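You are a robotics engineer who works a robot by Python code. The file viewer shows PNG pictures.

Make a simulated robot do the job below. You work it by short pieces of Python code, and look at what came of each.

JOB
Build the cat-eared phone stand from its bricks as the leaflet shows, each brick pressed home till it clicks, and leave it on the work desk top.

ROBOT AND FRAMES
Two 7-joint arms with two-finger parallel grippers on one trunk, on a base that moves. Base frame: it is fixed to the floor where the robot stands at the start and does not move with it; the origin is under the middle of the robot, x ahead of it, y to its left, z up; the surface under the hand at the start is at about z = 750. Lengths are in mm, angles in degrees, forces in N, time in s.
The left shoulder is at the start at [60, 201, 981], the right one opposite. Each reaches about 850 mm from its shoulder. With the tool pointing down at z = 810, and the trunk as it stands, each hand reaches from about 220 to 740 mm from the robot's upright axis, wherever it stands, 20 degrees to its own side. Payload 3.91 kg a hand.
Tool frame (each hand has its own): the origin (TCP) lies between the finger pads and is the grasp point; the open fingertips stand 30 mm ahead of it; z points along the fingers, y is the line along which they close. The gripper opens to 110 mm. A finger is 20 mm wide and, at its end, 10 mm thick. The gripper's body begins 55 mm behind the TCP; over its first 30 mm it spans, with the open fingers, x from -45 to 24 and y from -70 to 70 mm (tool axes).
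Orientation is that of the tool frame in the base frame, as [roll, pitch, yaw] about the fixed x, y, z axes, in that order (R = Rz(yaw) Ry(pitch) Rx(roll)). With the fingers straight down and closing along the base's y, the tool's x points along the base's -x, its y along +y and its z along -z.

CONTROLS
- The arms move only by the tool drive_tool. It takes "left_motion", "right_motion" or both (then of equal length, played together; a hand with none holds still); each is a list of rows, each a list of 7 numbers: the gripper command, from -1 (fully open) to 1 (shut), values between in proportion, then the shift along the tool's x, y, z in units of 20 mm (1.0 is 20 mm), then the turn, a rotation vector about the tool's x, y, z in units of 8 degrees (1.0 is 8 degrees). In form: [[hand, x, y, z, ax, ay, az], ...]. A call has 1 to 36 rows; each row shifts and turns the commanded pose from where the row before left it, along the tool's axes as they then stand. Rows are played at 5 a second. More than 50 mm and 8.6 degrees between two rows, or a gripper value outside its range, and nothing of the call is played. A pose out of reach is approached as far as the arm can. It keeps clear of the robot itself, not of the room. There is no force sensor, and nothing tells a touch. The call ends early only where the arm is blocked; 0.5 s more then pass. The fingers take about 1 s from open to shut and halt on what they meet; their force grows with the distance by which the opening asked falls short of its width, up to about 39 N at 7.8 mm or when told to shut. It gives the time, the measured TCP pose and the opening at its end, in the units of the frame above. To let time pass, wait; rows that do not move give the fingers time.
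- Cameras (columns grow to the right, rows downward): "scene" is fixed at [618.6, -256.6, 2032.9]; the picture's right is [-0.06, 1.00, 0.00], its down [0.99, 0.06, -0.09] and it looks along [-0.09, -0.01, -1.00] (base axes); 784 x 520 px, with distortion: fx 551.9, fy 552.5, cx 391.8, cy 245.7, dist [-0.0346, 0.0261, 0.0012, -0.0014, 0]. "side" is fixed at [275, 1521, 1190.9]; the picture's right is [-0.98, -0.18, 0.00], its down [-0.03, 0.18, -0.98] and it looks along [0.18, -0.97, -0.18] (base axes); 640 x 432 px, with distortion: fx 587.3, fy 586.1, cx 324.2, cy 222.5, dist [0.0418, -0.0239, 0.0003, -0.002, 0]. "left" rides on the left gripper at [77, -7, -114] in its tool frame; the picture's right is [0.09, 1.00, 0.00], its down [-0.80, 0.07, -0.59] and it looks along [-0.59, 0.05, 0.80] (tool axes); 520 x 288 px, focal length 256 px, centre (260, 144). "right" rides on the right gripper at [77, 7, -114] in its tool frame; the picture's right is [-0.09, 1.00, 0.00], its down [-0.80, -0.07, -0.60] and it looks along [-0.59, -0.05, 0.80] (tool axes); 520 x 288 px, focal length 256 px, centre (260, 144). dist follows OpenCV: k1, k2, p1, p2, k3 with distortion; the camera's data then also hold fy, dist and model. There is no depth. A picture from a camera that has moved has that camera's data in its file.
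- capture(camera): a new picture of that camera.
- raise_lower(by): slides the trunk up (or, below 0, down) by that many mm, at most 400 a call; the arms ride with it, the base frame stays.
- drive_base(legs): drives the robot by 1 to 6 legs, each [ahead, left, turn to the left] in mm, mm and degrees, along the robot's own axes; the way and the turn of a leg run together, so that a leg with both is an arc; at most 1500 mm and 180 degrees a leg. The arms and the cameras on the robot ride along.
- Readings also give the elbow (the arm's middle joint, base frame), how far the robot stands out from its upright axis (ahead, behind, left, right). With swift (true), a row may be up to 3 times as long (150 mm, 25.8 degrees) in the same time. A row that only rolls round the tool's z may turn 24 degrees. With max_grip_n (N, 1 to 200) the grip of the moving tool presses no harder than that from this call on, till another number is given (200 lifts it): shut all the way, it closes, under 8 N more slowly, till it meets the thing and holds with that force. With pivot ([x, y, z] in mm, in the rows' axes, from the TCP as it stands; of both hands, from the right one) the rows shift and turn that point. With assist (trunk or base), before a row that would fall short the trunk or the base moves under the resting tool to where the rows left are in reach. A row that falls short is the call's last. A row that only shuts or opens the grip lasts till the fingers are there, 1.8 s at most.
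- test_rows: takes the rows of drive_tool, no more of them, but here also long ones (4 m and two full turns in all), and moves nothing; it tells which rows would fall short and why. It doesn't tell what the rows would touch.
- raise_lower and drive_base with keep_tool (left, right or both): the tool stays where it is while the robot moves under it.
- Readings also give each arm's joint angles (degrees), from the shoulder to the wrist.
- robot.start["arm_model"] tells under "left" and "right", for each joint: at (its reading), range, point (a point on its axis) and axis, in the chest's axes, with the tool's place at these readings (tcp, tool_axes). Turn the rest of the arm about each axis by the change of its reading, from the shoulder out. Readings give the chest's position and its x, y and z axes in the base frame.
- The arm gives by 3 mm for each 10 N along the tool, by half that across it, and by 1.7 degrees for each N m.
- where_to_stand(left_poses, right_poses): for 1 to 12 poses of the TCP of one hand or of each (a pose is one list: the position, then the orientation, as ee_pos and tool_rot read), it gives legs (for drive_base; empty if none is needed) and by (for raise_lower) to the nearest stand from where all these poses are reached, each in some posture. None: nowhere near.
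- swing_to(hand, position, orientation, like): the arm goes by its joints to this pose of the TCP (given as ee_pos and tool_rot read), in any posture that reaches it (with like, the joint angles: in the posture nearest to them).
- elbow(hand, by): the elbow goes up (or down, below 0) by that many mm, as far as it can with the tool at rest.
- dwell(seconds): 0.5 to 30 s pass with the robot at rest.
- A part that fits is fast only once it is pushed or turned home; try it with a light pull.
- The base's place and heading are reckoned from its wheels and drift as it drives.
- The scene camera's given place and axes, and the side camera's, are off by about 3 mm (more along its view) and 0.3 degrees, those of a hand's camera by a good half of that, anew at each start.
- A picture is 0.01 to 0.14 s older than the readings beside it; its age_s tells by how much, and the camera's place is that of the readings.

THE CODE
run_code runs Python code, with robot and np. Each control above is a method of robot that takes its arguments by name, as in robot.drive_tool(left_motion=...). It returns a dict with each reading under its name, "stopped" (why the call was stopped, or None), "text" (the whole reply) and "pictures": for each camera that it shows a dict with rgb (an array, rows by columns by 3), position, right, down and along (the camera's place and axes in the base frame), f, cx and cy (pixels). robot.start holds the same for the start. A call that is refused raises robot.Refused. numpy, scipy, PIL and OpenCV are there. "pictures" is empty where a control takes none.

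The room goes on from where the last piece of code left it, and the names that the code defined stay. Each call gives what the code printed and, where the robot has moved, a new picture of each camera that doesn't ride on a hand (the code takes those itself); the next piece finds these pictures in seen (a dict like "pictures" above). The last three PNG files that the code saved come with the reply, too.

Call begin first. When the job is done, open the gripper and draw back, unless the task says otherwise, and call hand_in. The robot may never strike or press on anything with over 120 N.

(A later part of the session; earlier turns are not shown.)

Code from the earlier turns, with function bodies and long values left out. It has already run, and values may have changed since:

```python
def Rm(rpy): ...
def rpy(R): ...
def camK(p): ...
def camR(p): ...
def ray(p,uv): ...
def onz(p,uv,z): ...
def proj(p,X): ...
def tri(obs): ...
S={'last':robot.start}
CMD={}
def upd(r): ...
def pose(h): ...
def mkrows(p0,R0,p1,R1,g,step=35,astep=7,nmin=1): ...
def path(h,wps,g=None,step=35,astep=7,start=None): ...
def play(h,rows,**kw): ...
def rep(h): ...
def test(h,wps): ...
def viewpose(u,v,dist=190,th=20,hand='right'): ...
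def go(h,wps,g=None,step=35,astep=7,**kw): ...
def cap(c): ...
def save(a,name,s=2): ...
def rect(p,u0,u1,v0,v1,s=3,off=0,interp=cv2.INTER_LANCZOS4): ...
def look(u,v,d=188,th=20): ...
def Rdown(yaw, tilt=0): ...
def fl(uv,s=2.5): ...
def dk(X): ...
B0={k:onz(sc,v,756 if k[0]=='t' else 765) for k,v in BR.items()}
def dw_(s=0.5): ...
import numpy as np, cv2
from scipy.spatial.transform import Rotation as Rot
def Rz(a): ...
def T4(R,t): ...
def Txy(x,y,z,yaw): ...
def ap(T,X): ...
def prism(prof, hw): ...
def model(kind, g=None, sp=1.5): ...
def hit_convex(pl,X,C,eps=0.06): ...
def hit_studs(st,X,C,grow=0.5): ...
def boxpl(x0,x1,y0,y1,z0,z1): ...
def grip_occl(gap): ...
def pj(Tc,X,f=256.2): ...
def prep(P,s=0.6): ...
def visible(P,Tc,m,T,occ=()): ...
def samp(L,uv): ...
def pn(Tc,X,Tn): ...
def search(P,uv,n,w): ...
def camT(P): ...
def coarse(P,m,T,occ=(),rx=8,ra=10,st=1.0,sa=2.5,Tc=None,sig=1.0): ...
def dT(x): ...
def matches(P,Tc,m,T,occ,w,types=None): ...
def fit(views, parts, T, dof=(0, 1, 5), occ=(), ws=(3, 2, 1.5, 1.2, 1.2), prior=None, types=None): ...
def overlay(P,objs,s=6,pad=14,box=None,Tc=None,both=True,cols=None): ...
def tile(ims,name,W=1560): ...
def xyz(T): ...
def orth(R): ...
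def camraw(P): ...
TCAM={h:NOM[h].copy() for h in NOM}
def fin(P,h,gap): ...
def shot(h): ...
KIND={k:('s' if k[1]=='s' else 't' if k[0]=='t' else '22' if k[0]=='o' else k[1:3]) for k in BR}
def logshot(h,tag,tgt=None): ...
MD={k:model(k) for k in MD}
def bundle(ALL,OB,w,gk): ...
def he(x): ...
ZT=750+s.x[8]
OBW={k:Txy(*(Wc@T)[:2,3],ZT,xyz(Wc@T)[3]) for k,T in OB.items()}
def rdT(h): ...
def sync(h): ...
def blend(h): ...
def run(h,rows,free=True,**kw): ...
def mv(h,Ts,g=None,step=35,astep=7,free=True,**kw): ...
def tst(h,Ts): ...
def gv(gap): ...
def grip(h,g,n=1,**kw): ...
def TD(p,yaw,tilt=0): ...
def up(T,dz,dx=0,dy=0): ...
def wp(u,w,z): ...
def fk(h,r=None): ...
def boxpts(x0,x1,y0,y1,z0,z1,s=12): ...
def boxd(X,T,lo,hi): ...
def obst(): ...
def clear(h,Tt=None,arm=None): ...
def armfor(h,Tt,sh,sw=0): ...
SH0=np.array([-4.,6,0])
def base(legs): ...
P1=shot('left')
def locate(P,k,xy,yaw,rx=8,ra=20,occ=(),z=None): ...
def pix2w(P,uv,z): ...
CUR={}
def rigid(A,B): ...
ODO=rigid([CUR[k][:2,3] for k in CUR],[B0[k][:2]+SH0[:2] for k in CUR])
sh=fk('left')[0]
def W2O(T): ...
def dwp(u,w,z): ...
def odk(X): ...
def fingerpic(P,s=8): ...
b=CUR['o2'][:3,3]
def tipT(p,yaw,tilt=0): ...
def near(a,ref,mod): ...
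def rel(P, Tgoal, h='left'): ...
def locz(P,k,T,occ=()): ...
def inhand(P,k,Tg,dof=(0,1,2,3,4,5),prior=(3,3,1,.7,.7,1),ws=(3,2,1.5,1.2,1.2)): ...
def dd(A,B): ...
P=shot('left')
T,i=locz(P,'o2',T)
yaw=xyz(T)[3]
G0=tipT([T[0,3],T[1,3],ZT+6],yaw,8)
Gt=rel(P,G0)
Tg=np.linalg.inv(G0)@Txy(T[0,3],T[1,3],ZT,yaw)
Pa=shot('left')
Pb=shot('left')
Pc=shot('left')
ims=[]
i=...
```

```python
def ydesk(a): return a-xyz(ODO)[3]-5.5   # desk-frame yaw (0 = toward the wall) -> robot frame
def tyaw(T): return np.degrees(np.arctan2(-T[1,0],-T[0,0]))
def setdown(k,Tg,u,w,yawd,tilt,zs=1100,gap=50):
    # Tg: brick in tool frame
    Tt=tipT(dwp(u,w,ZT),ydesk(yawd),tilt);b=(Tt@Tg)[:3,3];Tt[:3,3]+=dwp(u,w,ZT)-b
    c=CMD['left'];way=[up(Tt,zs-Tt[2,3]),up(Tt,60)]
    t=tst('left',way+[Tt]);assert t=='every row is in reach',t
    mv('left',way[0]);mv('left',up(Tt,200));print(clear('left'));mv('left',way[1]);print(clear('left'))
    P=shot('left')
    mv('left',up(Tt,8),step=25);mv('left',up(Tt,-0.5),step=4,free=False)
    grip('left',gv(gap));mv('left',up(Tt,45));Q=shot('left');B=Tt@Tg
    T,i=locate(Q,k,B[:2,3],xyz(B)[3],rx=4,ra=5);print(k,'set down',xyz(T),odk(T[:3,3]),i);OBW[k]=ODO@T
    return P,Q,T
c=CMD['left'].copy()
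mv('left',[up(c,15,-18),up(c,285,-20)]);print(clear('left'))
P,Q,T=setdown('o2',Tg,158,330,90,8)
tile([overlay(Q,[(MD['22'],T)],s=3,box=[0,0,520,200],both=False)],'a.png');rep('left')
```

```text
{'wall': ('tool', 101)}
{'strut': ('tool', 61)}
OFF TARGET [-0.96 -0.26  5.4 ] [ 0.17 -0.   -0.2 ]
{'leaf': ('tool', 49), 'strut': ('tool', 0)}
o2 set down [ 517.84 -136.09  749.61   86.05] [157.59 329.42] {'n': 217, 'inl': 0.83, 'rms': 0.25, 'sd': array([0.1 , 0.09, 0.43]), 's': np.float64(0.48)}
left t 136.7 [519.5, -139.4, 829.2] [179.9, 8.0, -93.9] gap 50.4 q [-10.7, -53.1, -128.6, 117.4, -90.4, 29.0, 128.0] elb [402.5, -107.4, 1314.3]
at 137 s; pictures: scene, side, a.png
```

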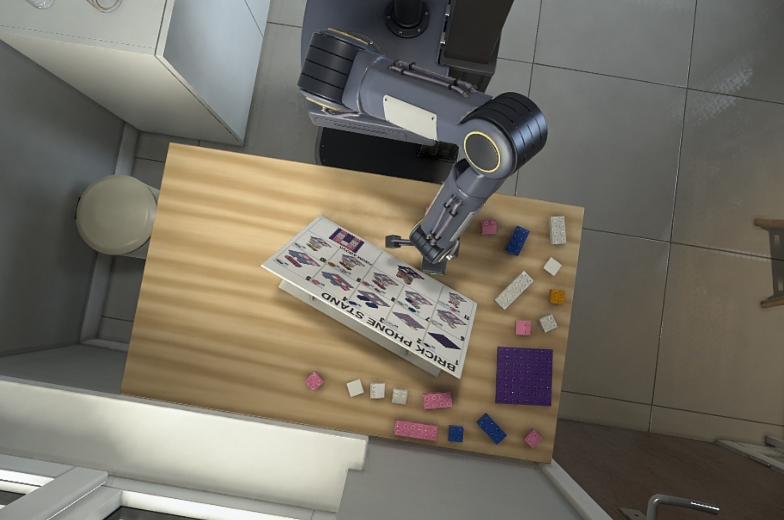

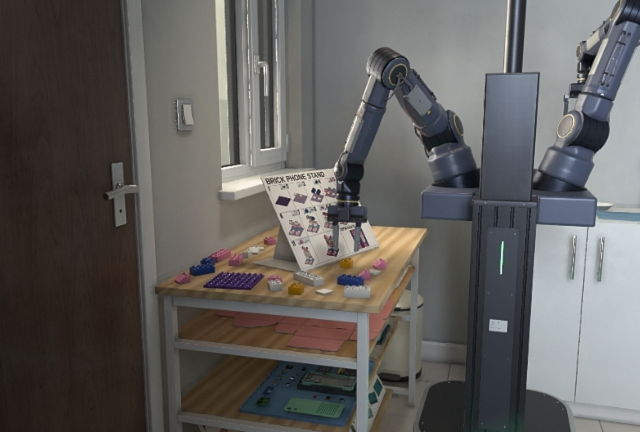

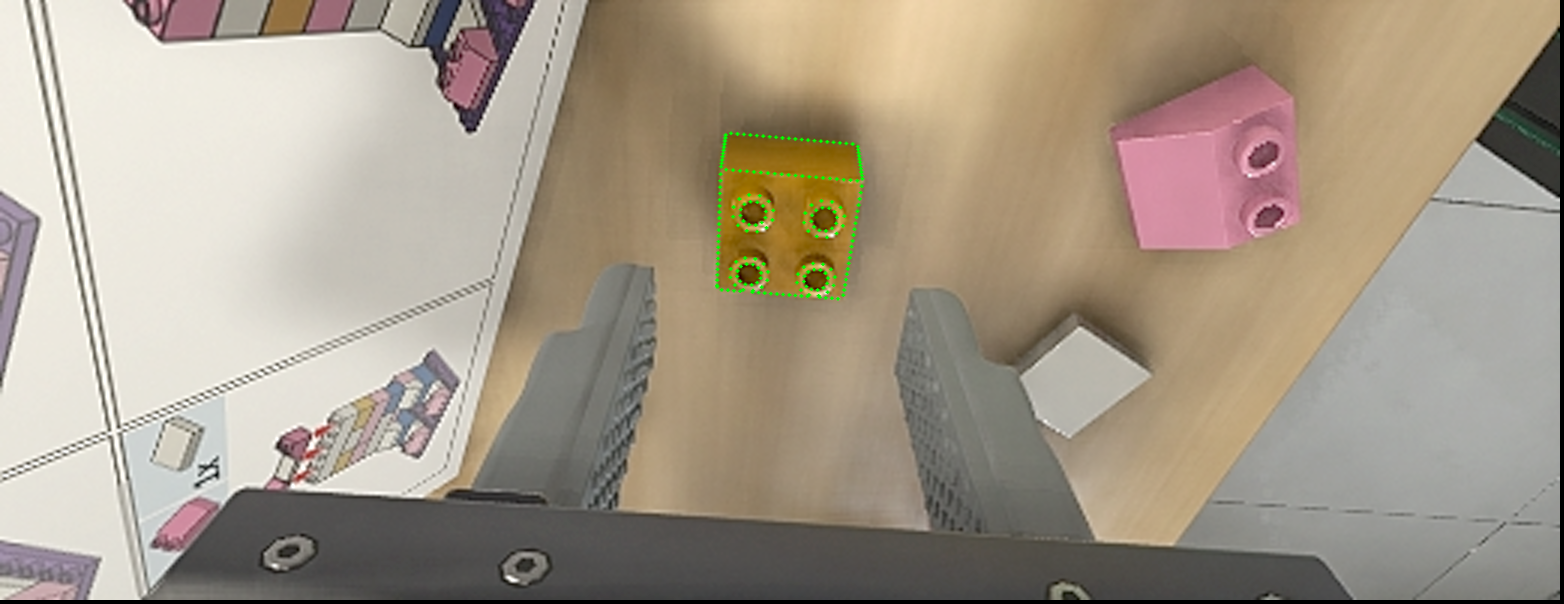

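```python
_ob=obst
def obst():
    o=_ob();T=o['strut'][0];o['strut']=(T,[35,100,0],[385,135,150]);o['foot']=(T,[30,10,0],[390,175,6]);return o
def chk(lim=8):
    c=clear('left');print(int(CMD['left'][2,3]),c)
    if any(v[1]<lim for v in c.values()): raise RuntimeError('too near')
def farhover(k,yaw,tilt,gap=60,off=-38):
    b=CUR[k][:3,3];c=CMD['left'].copy();Tt=tipT([b[0],b[1],ZT+6],yaw,tilt)
    mv('left',[up(c,1100-c[2,3]),up(Tt,1100-Tt[2,3],off)],g=gv(gap));chk()
    for z,o in [(960,off),(880,off),(820,off)]:
        T=up(Tt,z-Tt[2,3],o);sh,el,wr=fk('left');print('  next',clear('left',T,(sh,el+(ap(T,[0,0,-205])-wr)*0.55,ap(T,[0,0,-205]))))
        mv('left',T);chk()
    rep('left');P=shot('left');T,i=locate(P,k,b,near(xyz(CUR[k])[3],yaw,90) if KIND[k]!='s' else xyz(CUR[k])[3],rx=6,ra=5);print(xyz(T),i)
    return P,T
P,T=farhover('p22',46,8)
tile([overlay(P,[(MD['22'],T)],s=3,box=[0,0,520,200],both=False)],'a.png')
```

```text
1100 {'wall': ('tool', 88)}
  next {'leaf': ('tool', 60), 'sill': ('tool', 58), 'wall': ('tool', 86)}
960 {'leaf': ('tool', 61), 'sill': ('tool', 57), 'wall': ('tool', 85)}
  next {'leaf': ('tool', 64), 'strut': ('tool', 91), 'sill': ('tool', 31), 'wall': ('tool', 86)}
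880 {'leaf': ('tool', 63), 'strut': ('tool', 92), 'sill': ('tool', 31), 'wall': ('tool', 86)}
  next {'leaf': ('fore', 44), 'strut': ('tool', 84), 'sill': ('tool', 34), 'wall': ('tool', 86), 'foot': ('tool', 101)}
819 {'leaf': ('fore', 46), 'strut': ('tool', 86), 'sill': ('tool', 33), 'wall': ('tool', 85), 'foot': ('tool', 102)}
left t 145.2 [794.3, -394.5, 819.5] [180.0, 8.2, -134.3] gap 60.3 q [-63.2, -60.4, -125.3, 71.5, -70.0, 53.6, 90.3] elb [576.7, -255.3, 1207.3]
[ 834.19 -390.17  749.61   45.94] {'n': 173, 'inl': 0.79, 'rms': 0.3, 'sd': array([0.16, 0.12, 0.54]), 's': np.float64(0.42)}
at 145 s; pictures: scene, side, a.png
```

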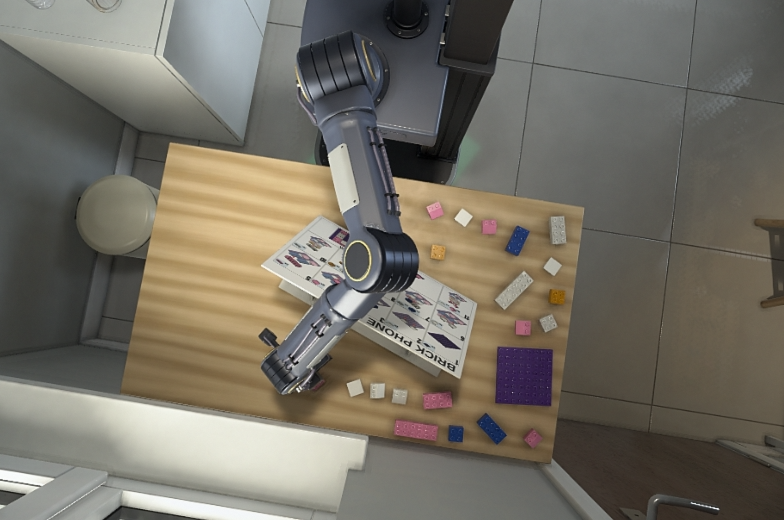

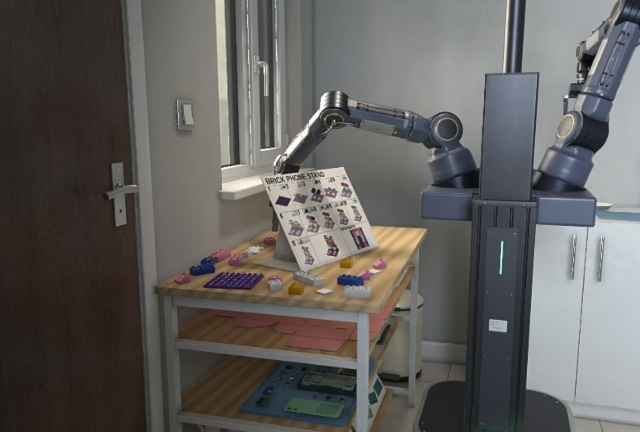

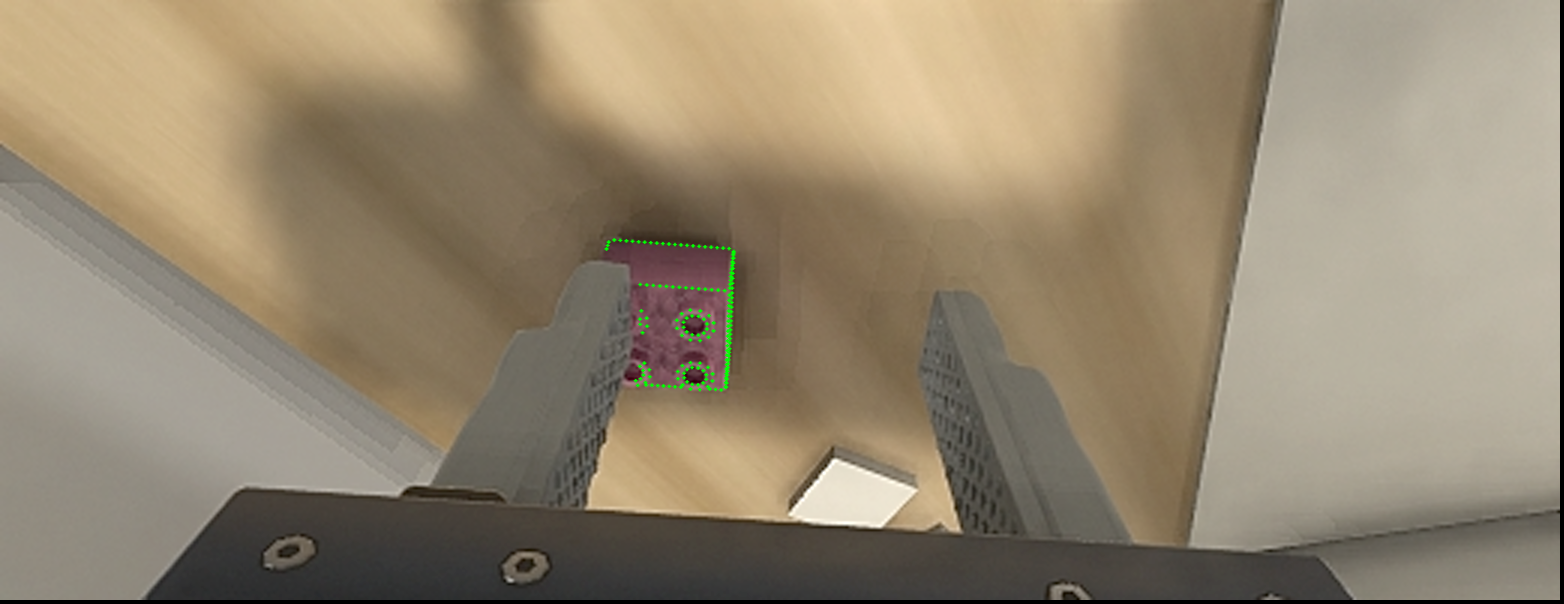

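```python
r=upd(robot.elbow(hand='left',by=60));print(r['text'][:200]);rep('left');chk()
def pred(T):
    sh,el,wr=fk('left');w2=ap(T,[0,0,-205]);best=None
    T0=rdT('left');sws=np.arange(-90,91,2);sw=sws[np.argmin([np.linalg.norm(armfor('left',T0,sh,s)[1]-el) for s in sws])]
    a=armfor('left',T,sh,sw);return None if a is None else clear('left',T,a)
def back(T,d,dz):
    x=T[:3,0].copy();x[2]=0;x/=np.linalg.norm(x);return up(T,dz,x[0]*d,x[1]*d)
yaw=xyz(T)[3];Gt=rel(P,tipT([T[0,3],T[1,3],ZT+6],yaw,8))
for Q in [back(Gt,35,26),back(Gt,18,13),Gt,back(Gt,25,20)]: print(pred(Q))
```

```text
time: 146.3
left_ee_pos: [793.6, -393.7, 820.9]
left_tool_rot: [-179.9, 8.2, -134.3]
left_finger_gap: 60.3
left_joint angles: [-72.3, -52.9, -146.1, 71.5, -49.6, 43.6, 82.5]
left_elbow: [576.6, -304.3
left t 146.3 [793.6, -393.7, 820.9] [-179.9, 8.2, -134.3] gap 60.3 q [-72.3, -52.9, -146.1, 71.5, -49.6, 43.6, 82.5] elb [576.6, -304.3, 1244.1]
819 {'leaf': ('fore', 58), 'strut': ('tool', 85), 'sill': ('tool', 34), 'wall': ('tool', 86), 'foot': ('tool', 102)}
{'leaf': ('fore', 63), 'strut': ('tool', 106), 'sill': ('tool', 20), 'wall': ('tool', 71)}
{'leaf': ('fore', 56), 'sill': ('tool', 12), 'wall': ('tool', 60)}
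{'leaf': ('fore', 47), 'sill': ('tool', 19), 'wall': ('tool', 49)}
{'leaf': ('fore', 60), 'strut': ('tool', 109), 'sill': ('tool', 14), 'wall': ('tool', 65)}
at 146 s; pictures: scene, side
```

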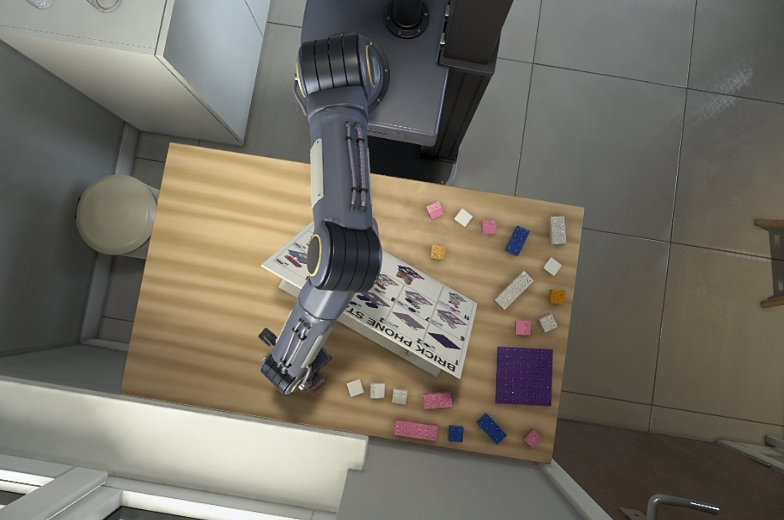

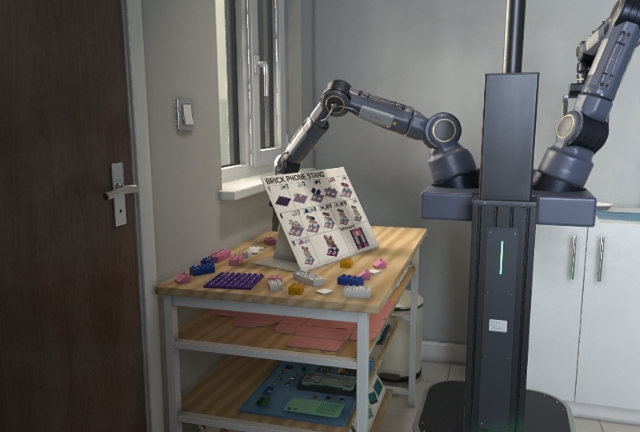

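```python
def fargrasp(k,P,T,tilt,tipz,yawref):
    yaw=near(xyz(T)[3],yawref,90);Gt=rel(P,tipT([T[0,3],T[1,3],ZT+tipz],yaw,tilt))
    mv('left',[back(Gt,35,28),back(Gt,26,12)],step=15);chk(5)
    P=shot('left');T,i=locate(P,k,T[:2,3],xyz(T)[3],rx=4,ra=2.5);T2,i=locz(P,k,T);print(xyz(T2),i)
    yaw=near(xyz(T)[3],yawref,90);G0=tipT([T[0,3],T[1,3],ZT+tipz],yaw,tilt);Gt=rel(P,G0);Tg=np.linalg.inv(G0)@Txy(T[0,3],T[1,3],ZT,xyz(T)[3])
    mv('left',[back(Gt,4,4),Gt],step=12);chk(5);Pa=shot('left')
    grip('left',1);rep('left')
    mv('left',[up(CMD['left'],6),up(CMD['left'],14,-25),up(CMD['left'],45,-38)],step=15);chk(5);Pc=shot('left');ims=[]
    for Q in(Pa,Pc):
        Th,i=inhand(Q,k,Tg);print(dd(Tg,Th),i);ims.append(overlay(Q,[(MD[KIND[k]],Q['Tt']@Th)],s=5,pad=24,both=False))
    return Tg,ims
Tg,ims=fargrasp('p22',P,T,8,6,46)
assert 28<S['last']['left_finger_gap']<33
c=CMD['left'].copy();mv('left',up(c,1100-c[2,3]));chk()
P,Q,T=setdown('p22',Tg,160,275,90,8)
tile(ims+[overlay(Q,[(MD['22'],T)],s=3,box=[0,0,520,200],both=False)],'a.png');rep('left')
```

```text
797 {'leaf': ('fore', 49), 'strut': ('tool', 109), 'sill': ('tool', 17), 'wall': ('tool', 66)}
[ 834.48 -390.17  750.     46.62] {'n': 208, 'inl': 0.87, 'rms': 0.24, 'sd': array([0.42, 0.1 , 0.44, 0.46])}
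785 {'leaf': ('fore', 33), 'sill': ('tool', 17), 'wall': ('tool', 46)}
left t 149.9 [832.5, -392.8, 787.1] [-179.8, 7.9, -133.3] gap 30.6 q [-69.9, -67.1, -129.7, 55.8, -65.2, 54.4, 82.3] elb [587.5, -282.8, 1165.7]
830 {'leaf': ('fore', 52), 'strut': ('tool', 86), 'sill': ('tool', 31), 'wall': ('tool', 84), 'foot': ('tool', 108)}
[-1.47  0.29  0.4  -0.01  0.05 -0.22] {'n': 209, 'inl': 0.61, 'rms': 0.27, 'sd': array([0.44, 0.19, 0.49, 0.54, 0.55, 0.48])}
[-1.64 -0.05  0.6   0.01  0.01  0.02] {'n': 173, 'inl': 0.6, 'rms': 0.3, 'sd': array([0.49, 0.24, 0.59, 0.55, 0.57, 0.63])}
1100 {'wall': ('tool', 83)}
{}
{'leaf': ('tool', 66), 'strut': ('tool', 92), 'foot': ('tool', 96)}
p22 set down [524.31 -83.26 749.61  85.94] [160.26 276.26] {'n': 216, 'inl': 0.93, 'rms': 0.22, 'sd': array([0.1 , 0.09, 0.43]), 's': np.float64(0.42)}
left t 163.6 [523.3, -86.4, 828.0] [179.8, 7.9, -93.9] gap 50.7 q [-3.3, -59.0, -123.8, 110.1, -83.6, 33.6, 111.4] elb [362.7, -77.5, 1298.4]
at 164 s; pictures: scene, side, a.png
```

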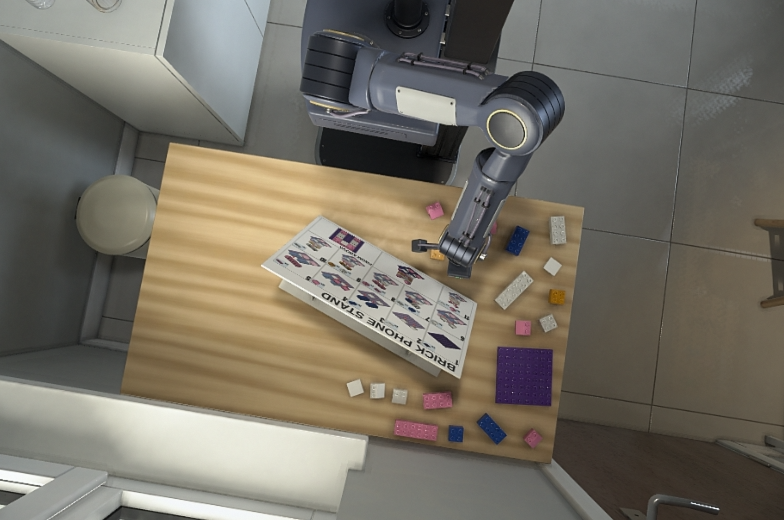

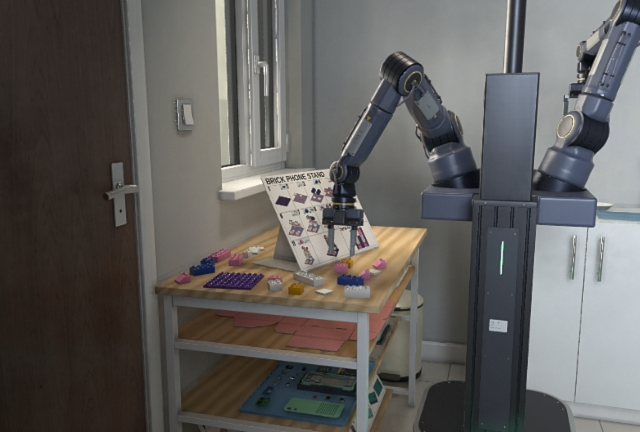

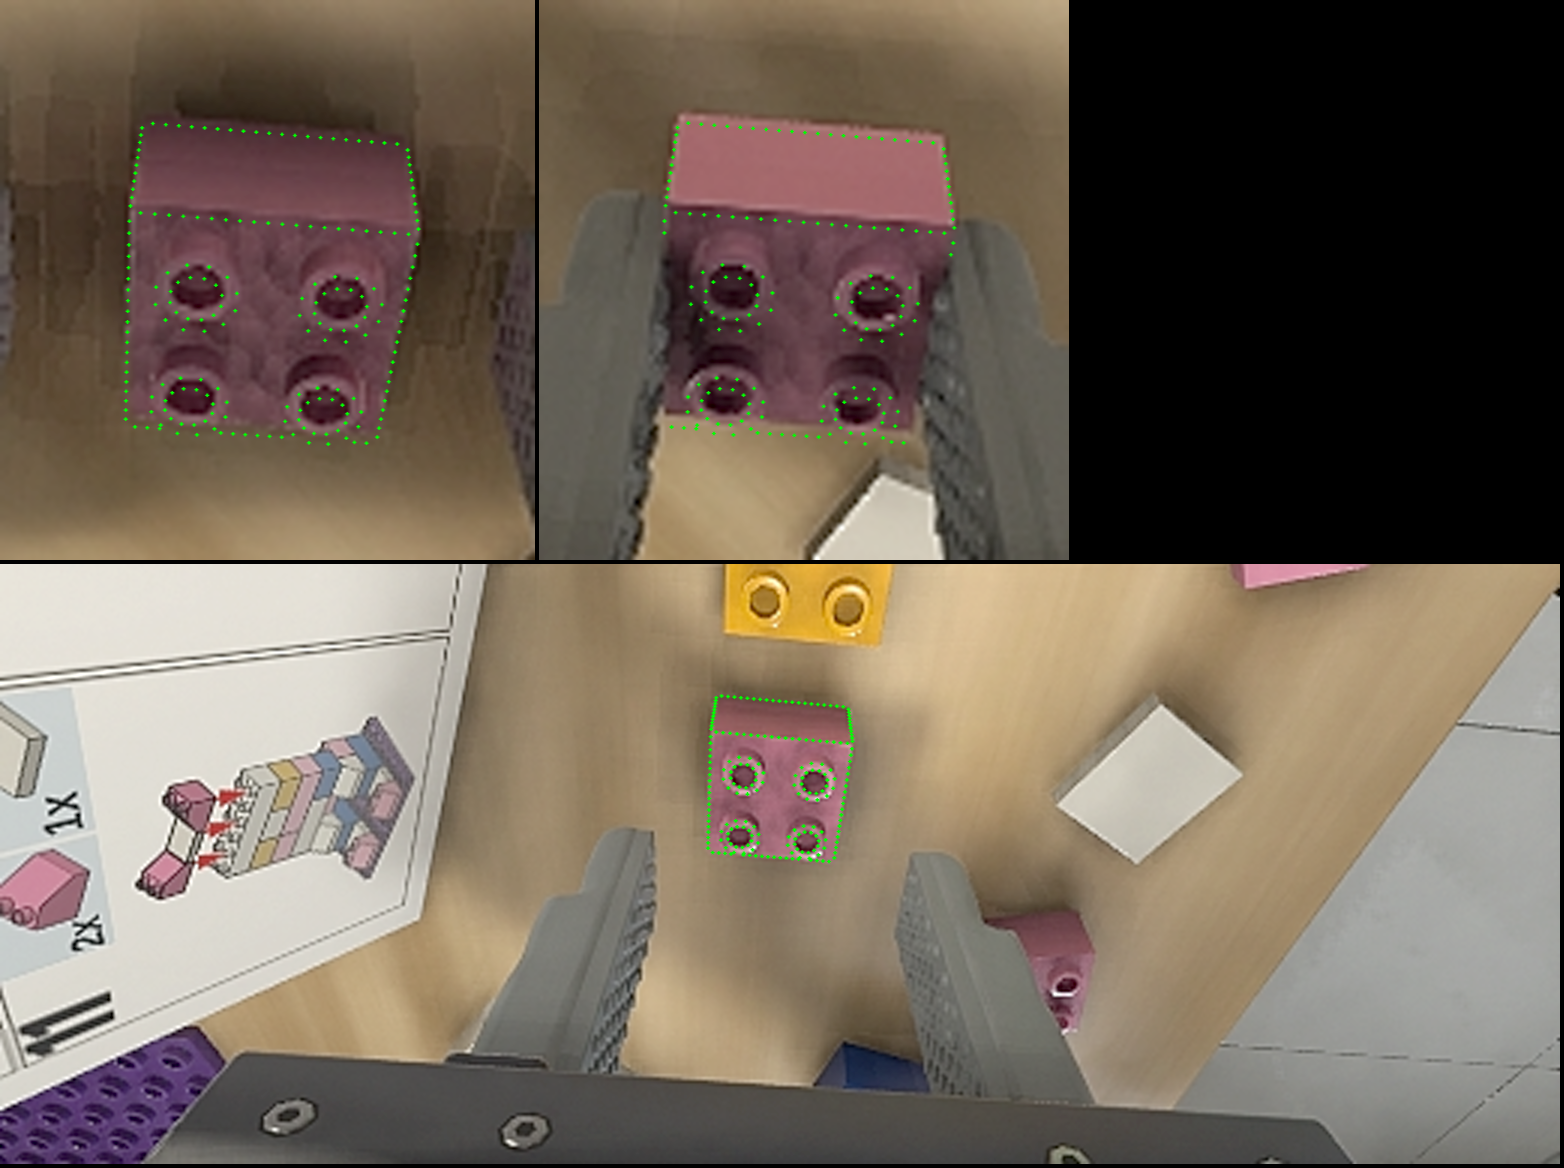

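```python
def snap(P,m,T,occ=(),rx=3,ra=0):
    return coarse(P,m,T,occ,rx=rx,ra=ra,st=0.4,sa=1.0,sig=0.7)[0]
def inhand(P,k,Tg,dof=(0,1,2,3,4,5),prior=(3,3,1,.7,.7,1),ws=(2,1.5,1.2,1.2)):
    m=MD[KIND[k]];T=snap(P,m,P['Tt']@Tg)
    T,i=fit([P],[(m,np.eye(4))],T,dof=dof,prior=prior,ws=ws);return np.linalg.inv(P['Tt'])@T,i
c=CMD['left'].copy();mv('left',[up(c,1130-c[2,3]),TD(dwp(300,520,1150),10)]);rep('left')
T=TD(dwp(330,560,1160),-20)
r=upd(robot.swing_to(hand='left',position=T[:3,3].tolist(),orientation=rpy(T[:3,:3]).tolist(),like=[51.1,24.3,-59.7,67.3,26.1,79.7,-15.0]));dw_();sync('left');rep('left')
b=CUR['t3'][:3,3];sh=fk('left')[0]
for yaw,tl in [(-67,5),(23,4)]:
    Gt=tipT([b[0],b[1],ZT+2],yaw,tl)
    for Q in [Gt,up(Gt,15,-10),up(Gt,40,-25,-20),up(Gt,50,-40,-90),up(Gt,130,-40,-90),up(Gt,200,-40,-90)]:
        print(yaw,Q[:3,3],clear('left',Q,armfor('left',Q,sh,25)))
```

```text
left t 168.1 [647.1, -335.9, 1149.6] [-179.8, 0.0, -169.9] gap 50.7 q [-1.3, -33.2, -65.9, 94.4, -38.5, 80.6, 39.6] elb [376.0, -186.9, 1404.9]
left t 171.8 [674.0, -379.0, 1159.8] [-179.8, -0.1, 159.9] gap 50.7 q [45.6, -0.2, -47.8, 87.6, 1.3, 72.6, -18.4] elb [374.1, -368.0, 1460.8]
-67 [ 841.04 -294.89  781.5 ] {'leaf': ('fore', 33), 'strut': ('tool', 59), 'sill': ('wrist', 17), 'wall': ('tool', 38), 'foot': ('tool', 93)}
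-67 [ 831.04 -294.89  796.5 ] {'leaf': ('fore', 40), 'strut': ('tool', 51), 'sill': ('tool', 8), 'wall': ('tool', 48), 'foot': ('tool', 90)}
-67 [ 816.04 -314.89  821.5 ] {'leaf': ('tool', 41), 'strut': ('tool', 48), 'sill': ('tool', 8), 'wall': ('tool', 61), 'foot': ('tool', 99)}
-67 [ 801.04 -384.89  831.5 ] {'leaf': ('tool', 49), 'strut': ('tool', 65), 'sill': ('tool', 18), 'wall': ('tool', 71)}
-67 [ 801.04 -384.89  911.5 ] {'leaf': ('tool', 35), 'sill': ('tool', 28), 'wall': ('tool', 71)}
-67 [ 801.04 -384.89  981.5 ] {'leaf': ('tool', 72), 'sill': ('tool', 57), 'wall': ('tool', 71)}
23 [ 840.14 -298.12  781.54] {'leaf': ('fore', 39), 'strut': ('tool', 75), 'sill': ('wrist', 21), 'wall': ('tool', 60), 'foot': ('tool', 92)}
23 [ 830.14 -298.12  796.54] {'leaf': ('fore', 46), 'strut': ('tool', 66), 'sill': ('tool', 20), 'wall': ('tool', 70), 'foot': ('tool', 89)}
23 [ 815.14 -318.12  821.54] {'leaf': ('tool', 54), 'strut': ('tool', 63), 'sill': ('tool', 31), 'wall': ('tool', 84), 'foot': ('tool', 98)}
23 [ 800.14 -388.12  831.54] {'leaf': ('tool', 62), 'strut': ('tool', 80), 'sill': ('tool', 40), 'wall': ('tool', 94)}
23 [ 800.14 -388.12  911.54] {'leaf': ('tool', 50), 'sill': ('tool', 45), 'wall': ('tool', 94)}
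23 [ 800.14 -388.12  981.54] {'leaf': ('tool', 75), 'sill': ('tool', 70), 'wall': ('tool', 94)}
at 172 s; pictures: scene, side
```

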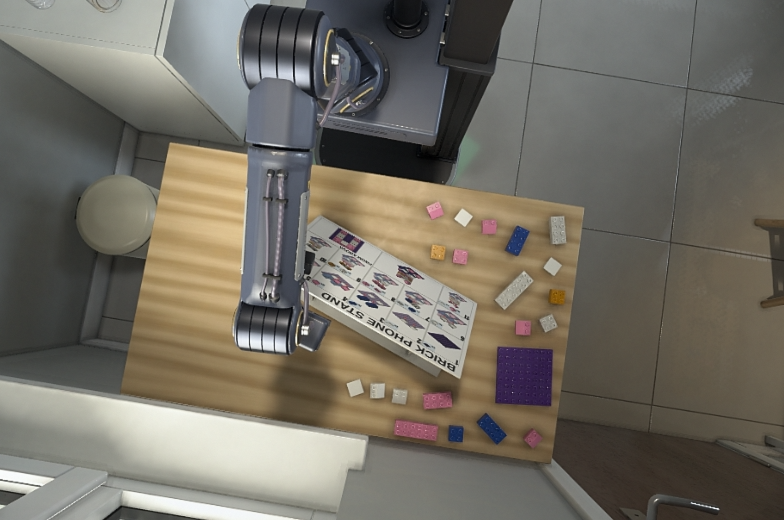

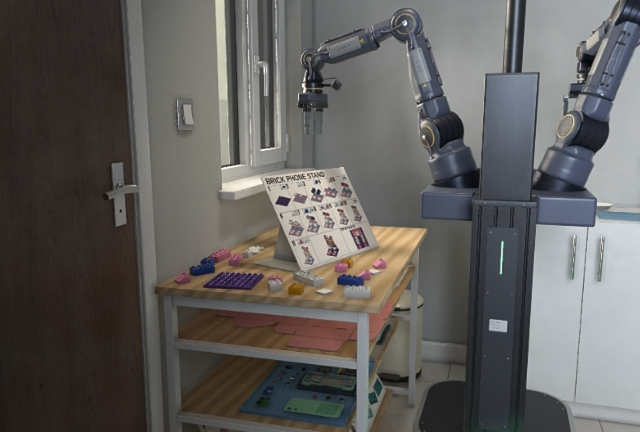

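```python
def onx(uv,x):
    Tc=TCAM['left'];d=Tc[:3,:3]@np.array([(uv[0]/3-.5-259.5)/256.2,(uv[1]/3-.5-143.5)/256.2,1]);return Tc[:3,3]+d*(x-Tc[0,3])/d[0]
for uv in [(500,254),(462,252),(445,262),(408,313),(365,319),(320,372),(228,468),(1057,300),(1092,302),(1110,320),(1140,372),(1178,380),(1310,550)]: print(uv,onx(uv,10))
Gt=tipT([b[0],b[1],ZT+2],23,4)
mv('left',up(Gt,320,-40,-90),g=gv(56));chk()
for Q in [up(Gt,200,-40,-90),up(Gt,120,-40,-90),up(Gt,50,-40,-90),up(Gt,36,-25,-15)]:
    print('  pred',pred(Q));mv('left',Q);chk()
rep('left');P=shot('left');T,i=locate(P,'t3',b,23,rx=6,ra=5);print(xyz(T),i)
T2,i=locate(P,'ws2',CUR['ws2'][:2,3],93,rx=6,ra=5);print(xyz(T2),i,np.linalg.inv(T)[:2]@T2@np.array([[-16,-16,0,1],[-16,16,0,1]]).T);print(pred(Gt))
tile([overlay(P,[(MD['t'],T),(MD['s'],T2)],s=3,box=[0,0,520,200],both=False)],'a.png')
```

```text
(500, 254) [ 10.   -56.25  30.19]
(462, 252) [ 10.   -63.47  29.76]
(445, 262) [ 10.   -65.03  24.76]
(408, 313) [ 10.   -64.12   4.18]
(365, 319) [ 10.   -69.95   1.14]
(320, 372) [ 10.   -69.51 -15.34]
(228, 468) [ 10.   -70.11 -37.97]
(1057, 300) [10.   55.61 28.86]
(1092, 302) [10.   63.   29.19]
(1110, 320) [10.   64.1  21.67]
(1140, 372) [10.   62.62  2.28]
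(1178, 380) [10.   68.72  0.47]
(1310, 550) [ 10.   68.8 -40.8]
1101 {'wall': ('tool', 94)}
  pred {'leaf': ('tool', 75), 'sill': ('tool', 70), 'wall': ('tool', 94)}
980 {'leaf': ('tool', 73), 'sill': ('tool', 71), 'wall': ('tool', 95)}
  pred {'leaf': ('tool', 50), 'sill': ('tool', 41), 'wall': ('tool', 94)}
901 {'leaf': ('tool', 50), 'sill': ('tool', 40), 'wall': ('tool', 93)}
  pred {'leaf': ('tool', 62), 'strut': ('tool', 80), 'sill': ('tool', 40), 'wall': ('tool', 94)}
831 {'leaf': ('tool', 61), 'strut': ('tool', 79), 'sill': ('tool', 41), 'wall': ('tool', 94)}
  pred {'leaf': ('tool', 54), 'strut': ('tool', 60), 'sill': ('tool', 32), 'wall': ('tool', 84), 'foot': ('tool', 94)}
817 {'leaf': ('tool', 54), 'strut': ('tool', 60), 'sill': ('tool', 32), 'wall': ('tool', 84), 'foot': ('tool', 94)}
left t 178.2 [815.5, -312.8, 816.7] [-179.9, 4.1, -157.2] gap 56.5 q [82.3, 57.0, -35.8, 63.1, 43.6, 47.1, -4.2] elb [582.6, -426.9, 1219.2]
[ 842.79 -297.24  749.61   23.28] {'n': 105, 'inl': 0.96, 'rms': 0.27, 'sd': array([0.15, 0.16, 0.68]), 's': np.float64(0.59)}
[ 844.   -245.56  749.61   93.29] {'n': 62, 'inl': 0.9, 'rms': 0.21, 'sd': array([0.29, 0.39, 2.04]), 's': np.float64(0.42)} [[31.1   1.03]
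 [26.48 37.42]]
{'leaf': ('fore', 39), 'strut': ('tool', 75), 'sill': ('wrist', 21), 'wall': ('tool', 60), 'foot': ('tool', 92)}
at 178 s; pictures: scene, side, a.png
```

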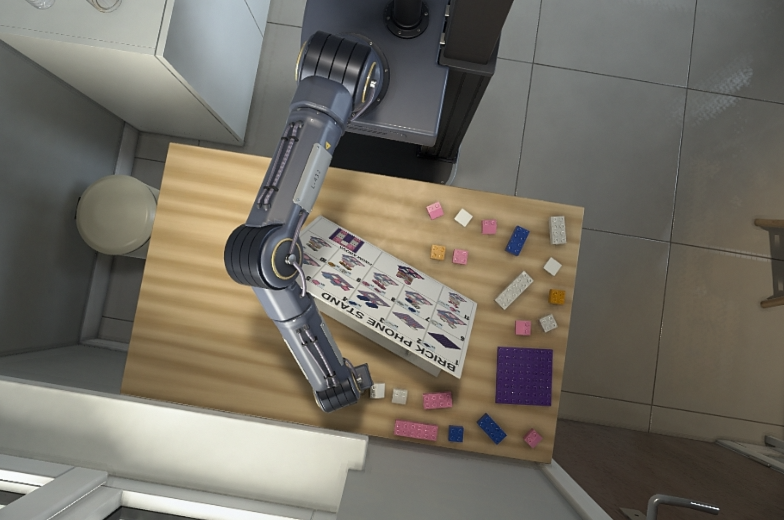

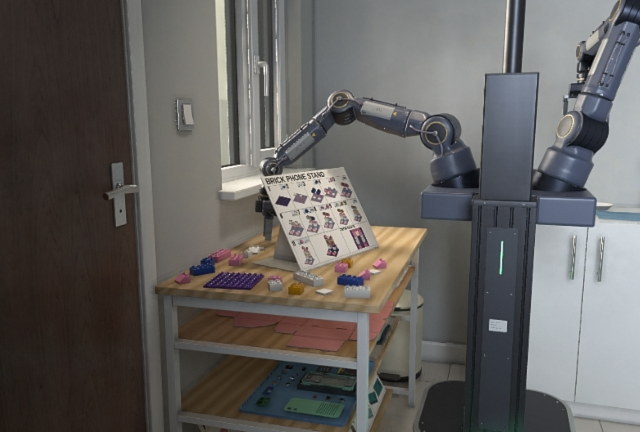

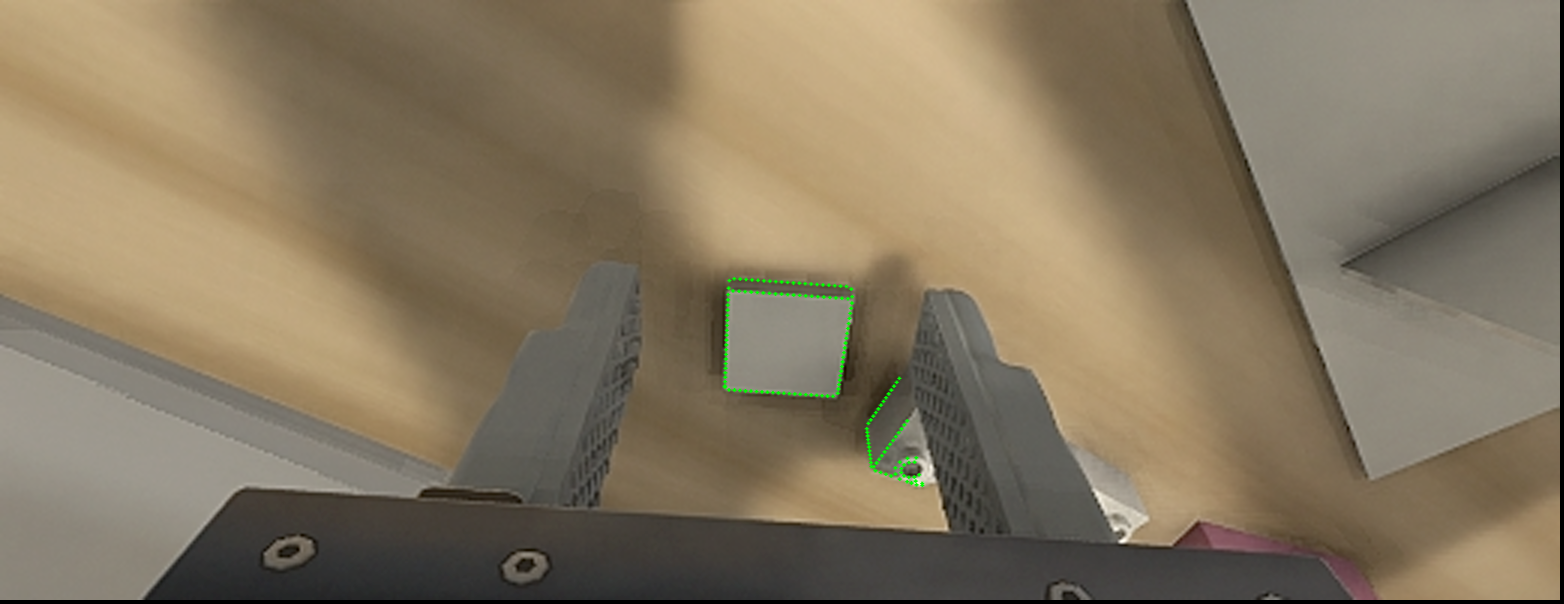

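```python
yaw=xyz(T)[3];c=ap(T,[-2,-1,0]);G0=tipT([c[0],c[1],ZT+1.8],yaw,4);Gt=rel(P,G0)
mv('left',[back(Gt,8,30),back(Gt,2,10)],g=gv(42),step=12);chk()
P=shot('left');T,i=locate(P,'t3',T[:2,3],yaw,rx=4,ra=2.5);T2,i=locz(P,'t3',T);print(xyz(T2),i,P['Tt'][:3,3],CMD['left'][:3,3])
yaw=xyz(T)[3];c=ap(T,[-2,-1,0]);G0=tipT([c[0],c[1],ZT+1.8],yaw,4);Gt=rel(P,G0);Tg=np.linalg.inv(G0)@Txy(T[0,3],T[1,3],ZT,yaw)
mv('left',Gt,step=5);chk();Pa=shot('left');rep('left')
grip('left',1);rep('left')
mv('left',[up(CMD['left'],12,-5),up(CMD['left'],36,-25,-20)],step=12);chk();Pc=shot('left');ims=[];rep('left')
for Q in(Pa,Pc):
    Th,i=inhand(Q,'t3',Tg);print(dd(Tg,Th),i);ims.append(overlay(Q,[(MD['t'],Q['Tt']@Th)],s=6,pad=28,both=False))
tile(ims,'a.png')
```

```text
791 {'leaf': ('fore', 45), 'strut': ('tool', 74), 'sill': ('tool', 17), 'wall': ('tool', 62), 'foot': ('tool', 94)}
[ 841.21 -296.94  750.26   23.33] {'n': 104, 'inl': 0.97, 'rms': 0.27, 'sd': array([0.3 , 0.13, 0.49, 0.55])} [ 836.85 -299.48  793.53] [ 837.51 -300.67  791.36]
781 {'leaf': ('fore', 39), 'strut': ('tool', 75), 'sill': ('wrist', 22), 'wall': ('tool', 61), 'foot': ('tool', 91)}
left t 180.6 [838.7, -300.7, 781.3] [180.0, 4.1, -156.6] gap 42.4 q [86.5, 65.0, -35.3, 51.0, 43.7, 50.0, -0.7] elb [593.9, -405.2, 1168.7]
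left t 181.6 [839.1, -301.0, 781.2] [179.8, 4.0, -156.6] gap 30.8 q [86.5, 65.1, -35.4, 50.7, 43.5, 50.2, -0.4] elb [593.9, -405.2, 1168.7]
817 {'leaf': ('tool', 56), 'strut': ('tool', 62), 'sill': ('tool', 32), 'wall': ('tool', 85), 'foot': ('tool', 95)}
left t 183.3 [813.4, -319.9, 817.9] [179.8, 4.0, -156.6] gap 30.8 q [81.5, 56.8, -35.8, 63.4, 42.7, 47.1, -2.5] elb [579.9, -430.9, 1217.1]
[-0.72  0.17  0.1   0.06  0.06 -0.05] {'n': 104, 'inl': 0.99, 'rms': 0.15, 'sd': array([0.38, 0.12, 0.57, 0.63, 0.53, 0.45])}
[-0.92 -1.14  0.15  0.03 -0.19 -0.06] {'n': 69, 'inl': 0.99, 'rms': 0.17, 'sd': array([0.46, 0.25, 0.7 , 0.65, 0.55, 0.59])}
at 183 s; pictures: scene, side, a.png
```

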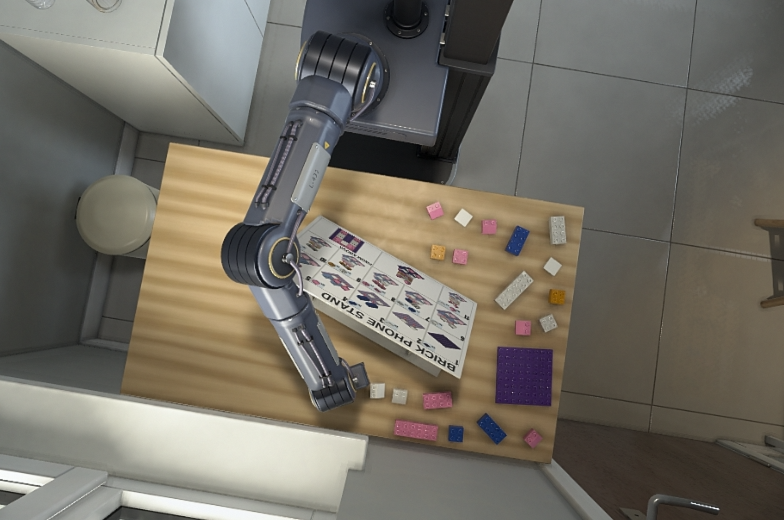

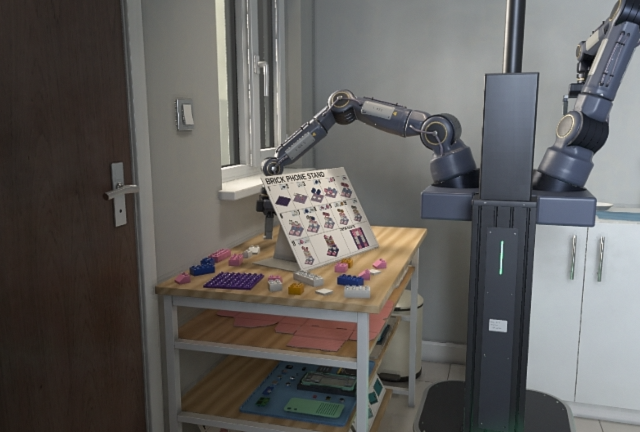

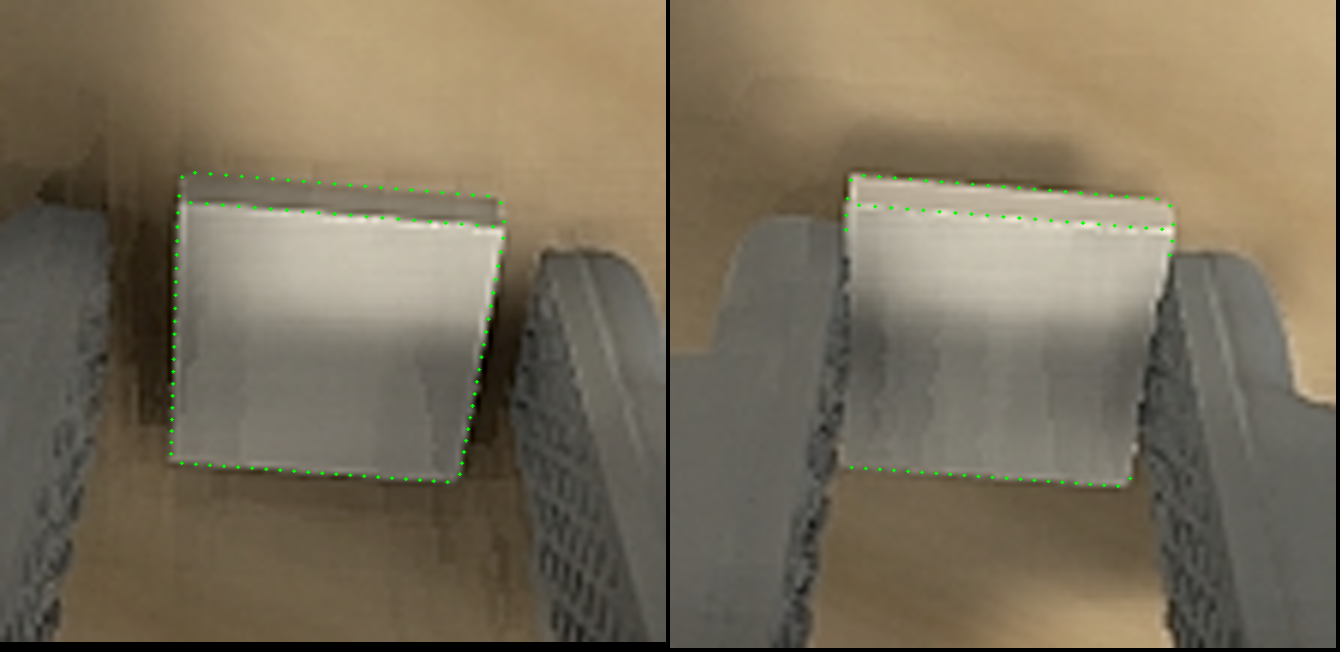

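```python
mv('left',[up(Gt,50,-40,-90),up(Gt,320,-40,-90)]);chk()
Tg=Th
P,Q,T=setdown('t3',Tg,165,222,90,4,gap=46)
tile([overlay(Q,[(MD['t'],T)],s=3,box=[0,0,520,200],both=False)],'a.png');rep('left')
c=CMD['left'].copy();mv('left',[up(c,1180-c[2,3])]);rep('left')
```

```text
1101 {'wall': ('tool', 94)}
{}
{'leaf': ('tool', 79), 'strut': ('tool', 109), 'foot': ('tool', 98)}
t3 set down [533.69 -26.72 749.61  85.36] [165.56 219.19] {'n': 105, 'inl': 0.99, 'rms': 0.24, 'sd': array([0.13, 0.14, 0.6 ]), 's': np.float64(0.55)}
left t 196.4 [534.3, -33.1, 824.6] [179.8, 4.1, -94.3] gap 45.6 q [114.1, 54.3, -39.9, 98.0, 75.6, 44.0, -15.5] elb [571.3, -273.4, 1237.3]
left t 199.1 [531.5, -31.4, 1179.2] [179.9, 4.1, -94.3] gap 45.6 q [104.4, 18.9, -69.6, 85.0, 37.2, 82.1, 6.6] elb [469.4, -353.6, 1405.1]
at 199 s; pictures: scene, side, a.png
```

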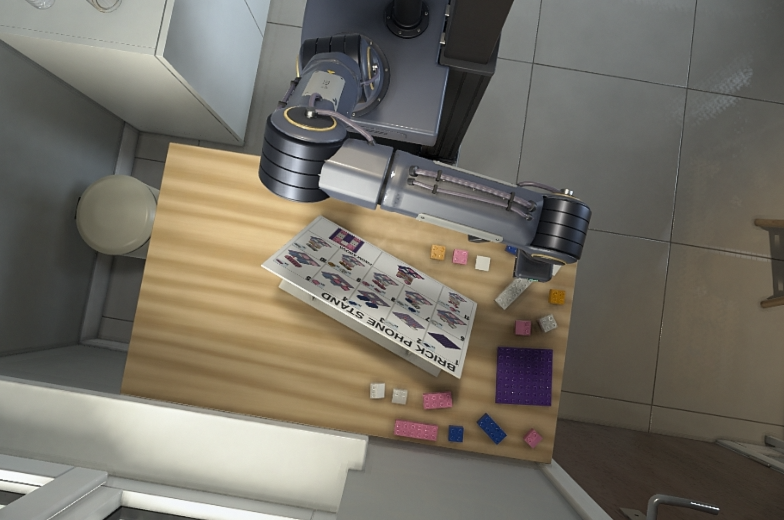

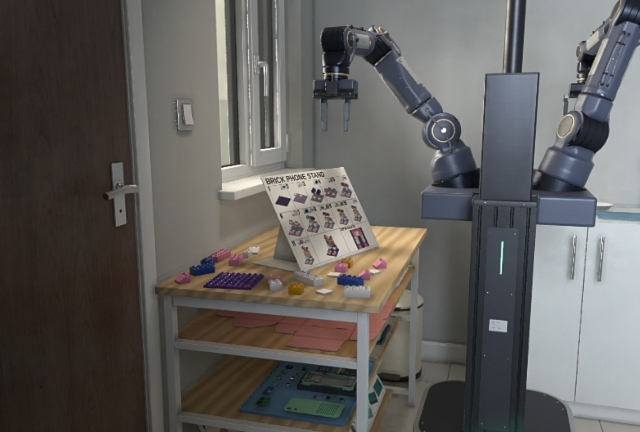

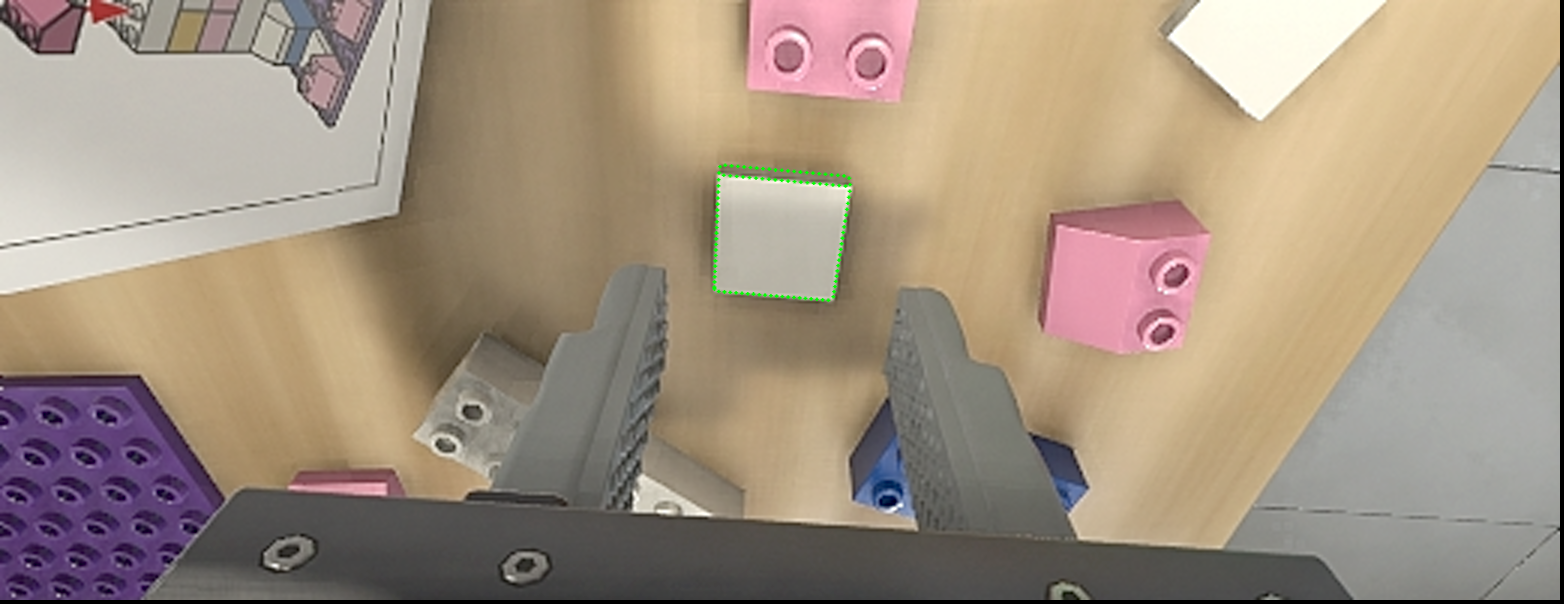

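```python
def baseT(): b=S['last']['robot x, y, heading'];return Txy(b[0],b[1],0,b[2])
def legto(u,w,yawd=-90):
    G_=Txy(*dwp(u,w,0),ydesk(yawd));E=np.linalg.inv(baseT())@G_;x=xyz(E);return [float(x[0]),float(x[1]),float(x[3])]
B=baseT();print(odk(B[:3,3]),xyz(ODO@B))
mv('left',[B@TD([150,540,1190],90),B@TD([400,330,1190],30),B@TD([400,200,1190],0)]);rep('left')
base([legto(-320,480)])
base([legto(-320,-380)])
```

```text
[-286.64  503.4 ] [  51.37 -283.55    0.    -96.8 ]
left t 206.0 [225.2, -694.2, 1192.0] [-179.7, -0.1, 84.7] gap 45.6 q [16.2, 10.2, 35.7, 99.0, -24.9, 80.6, 25.4] elb [384.4, -425.3, 1449.1]
stopped None [34.9, -253.3, -94.1] desk [-320.28  475.34] [446.0, 287.0, 405.0, 372.0]
stopped None [87.2, 623.4, -93.0] desk [-330.92 -402.87] [445.0, 287.0, 406.0, 371.0]
at 212 s; pictures: scene, side
```

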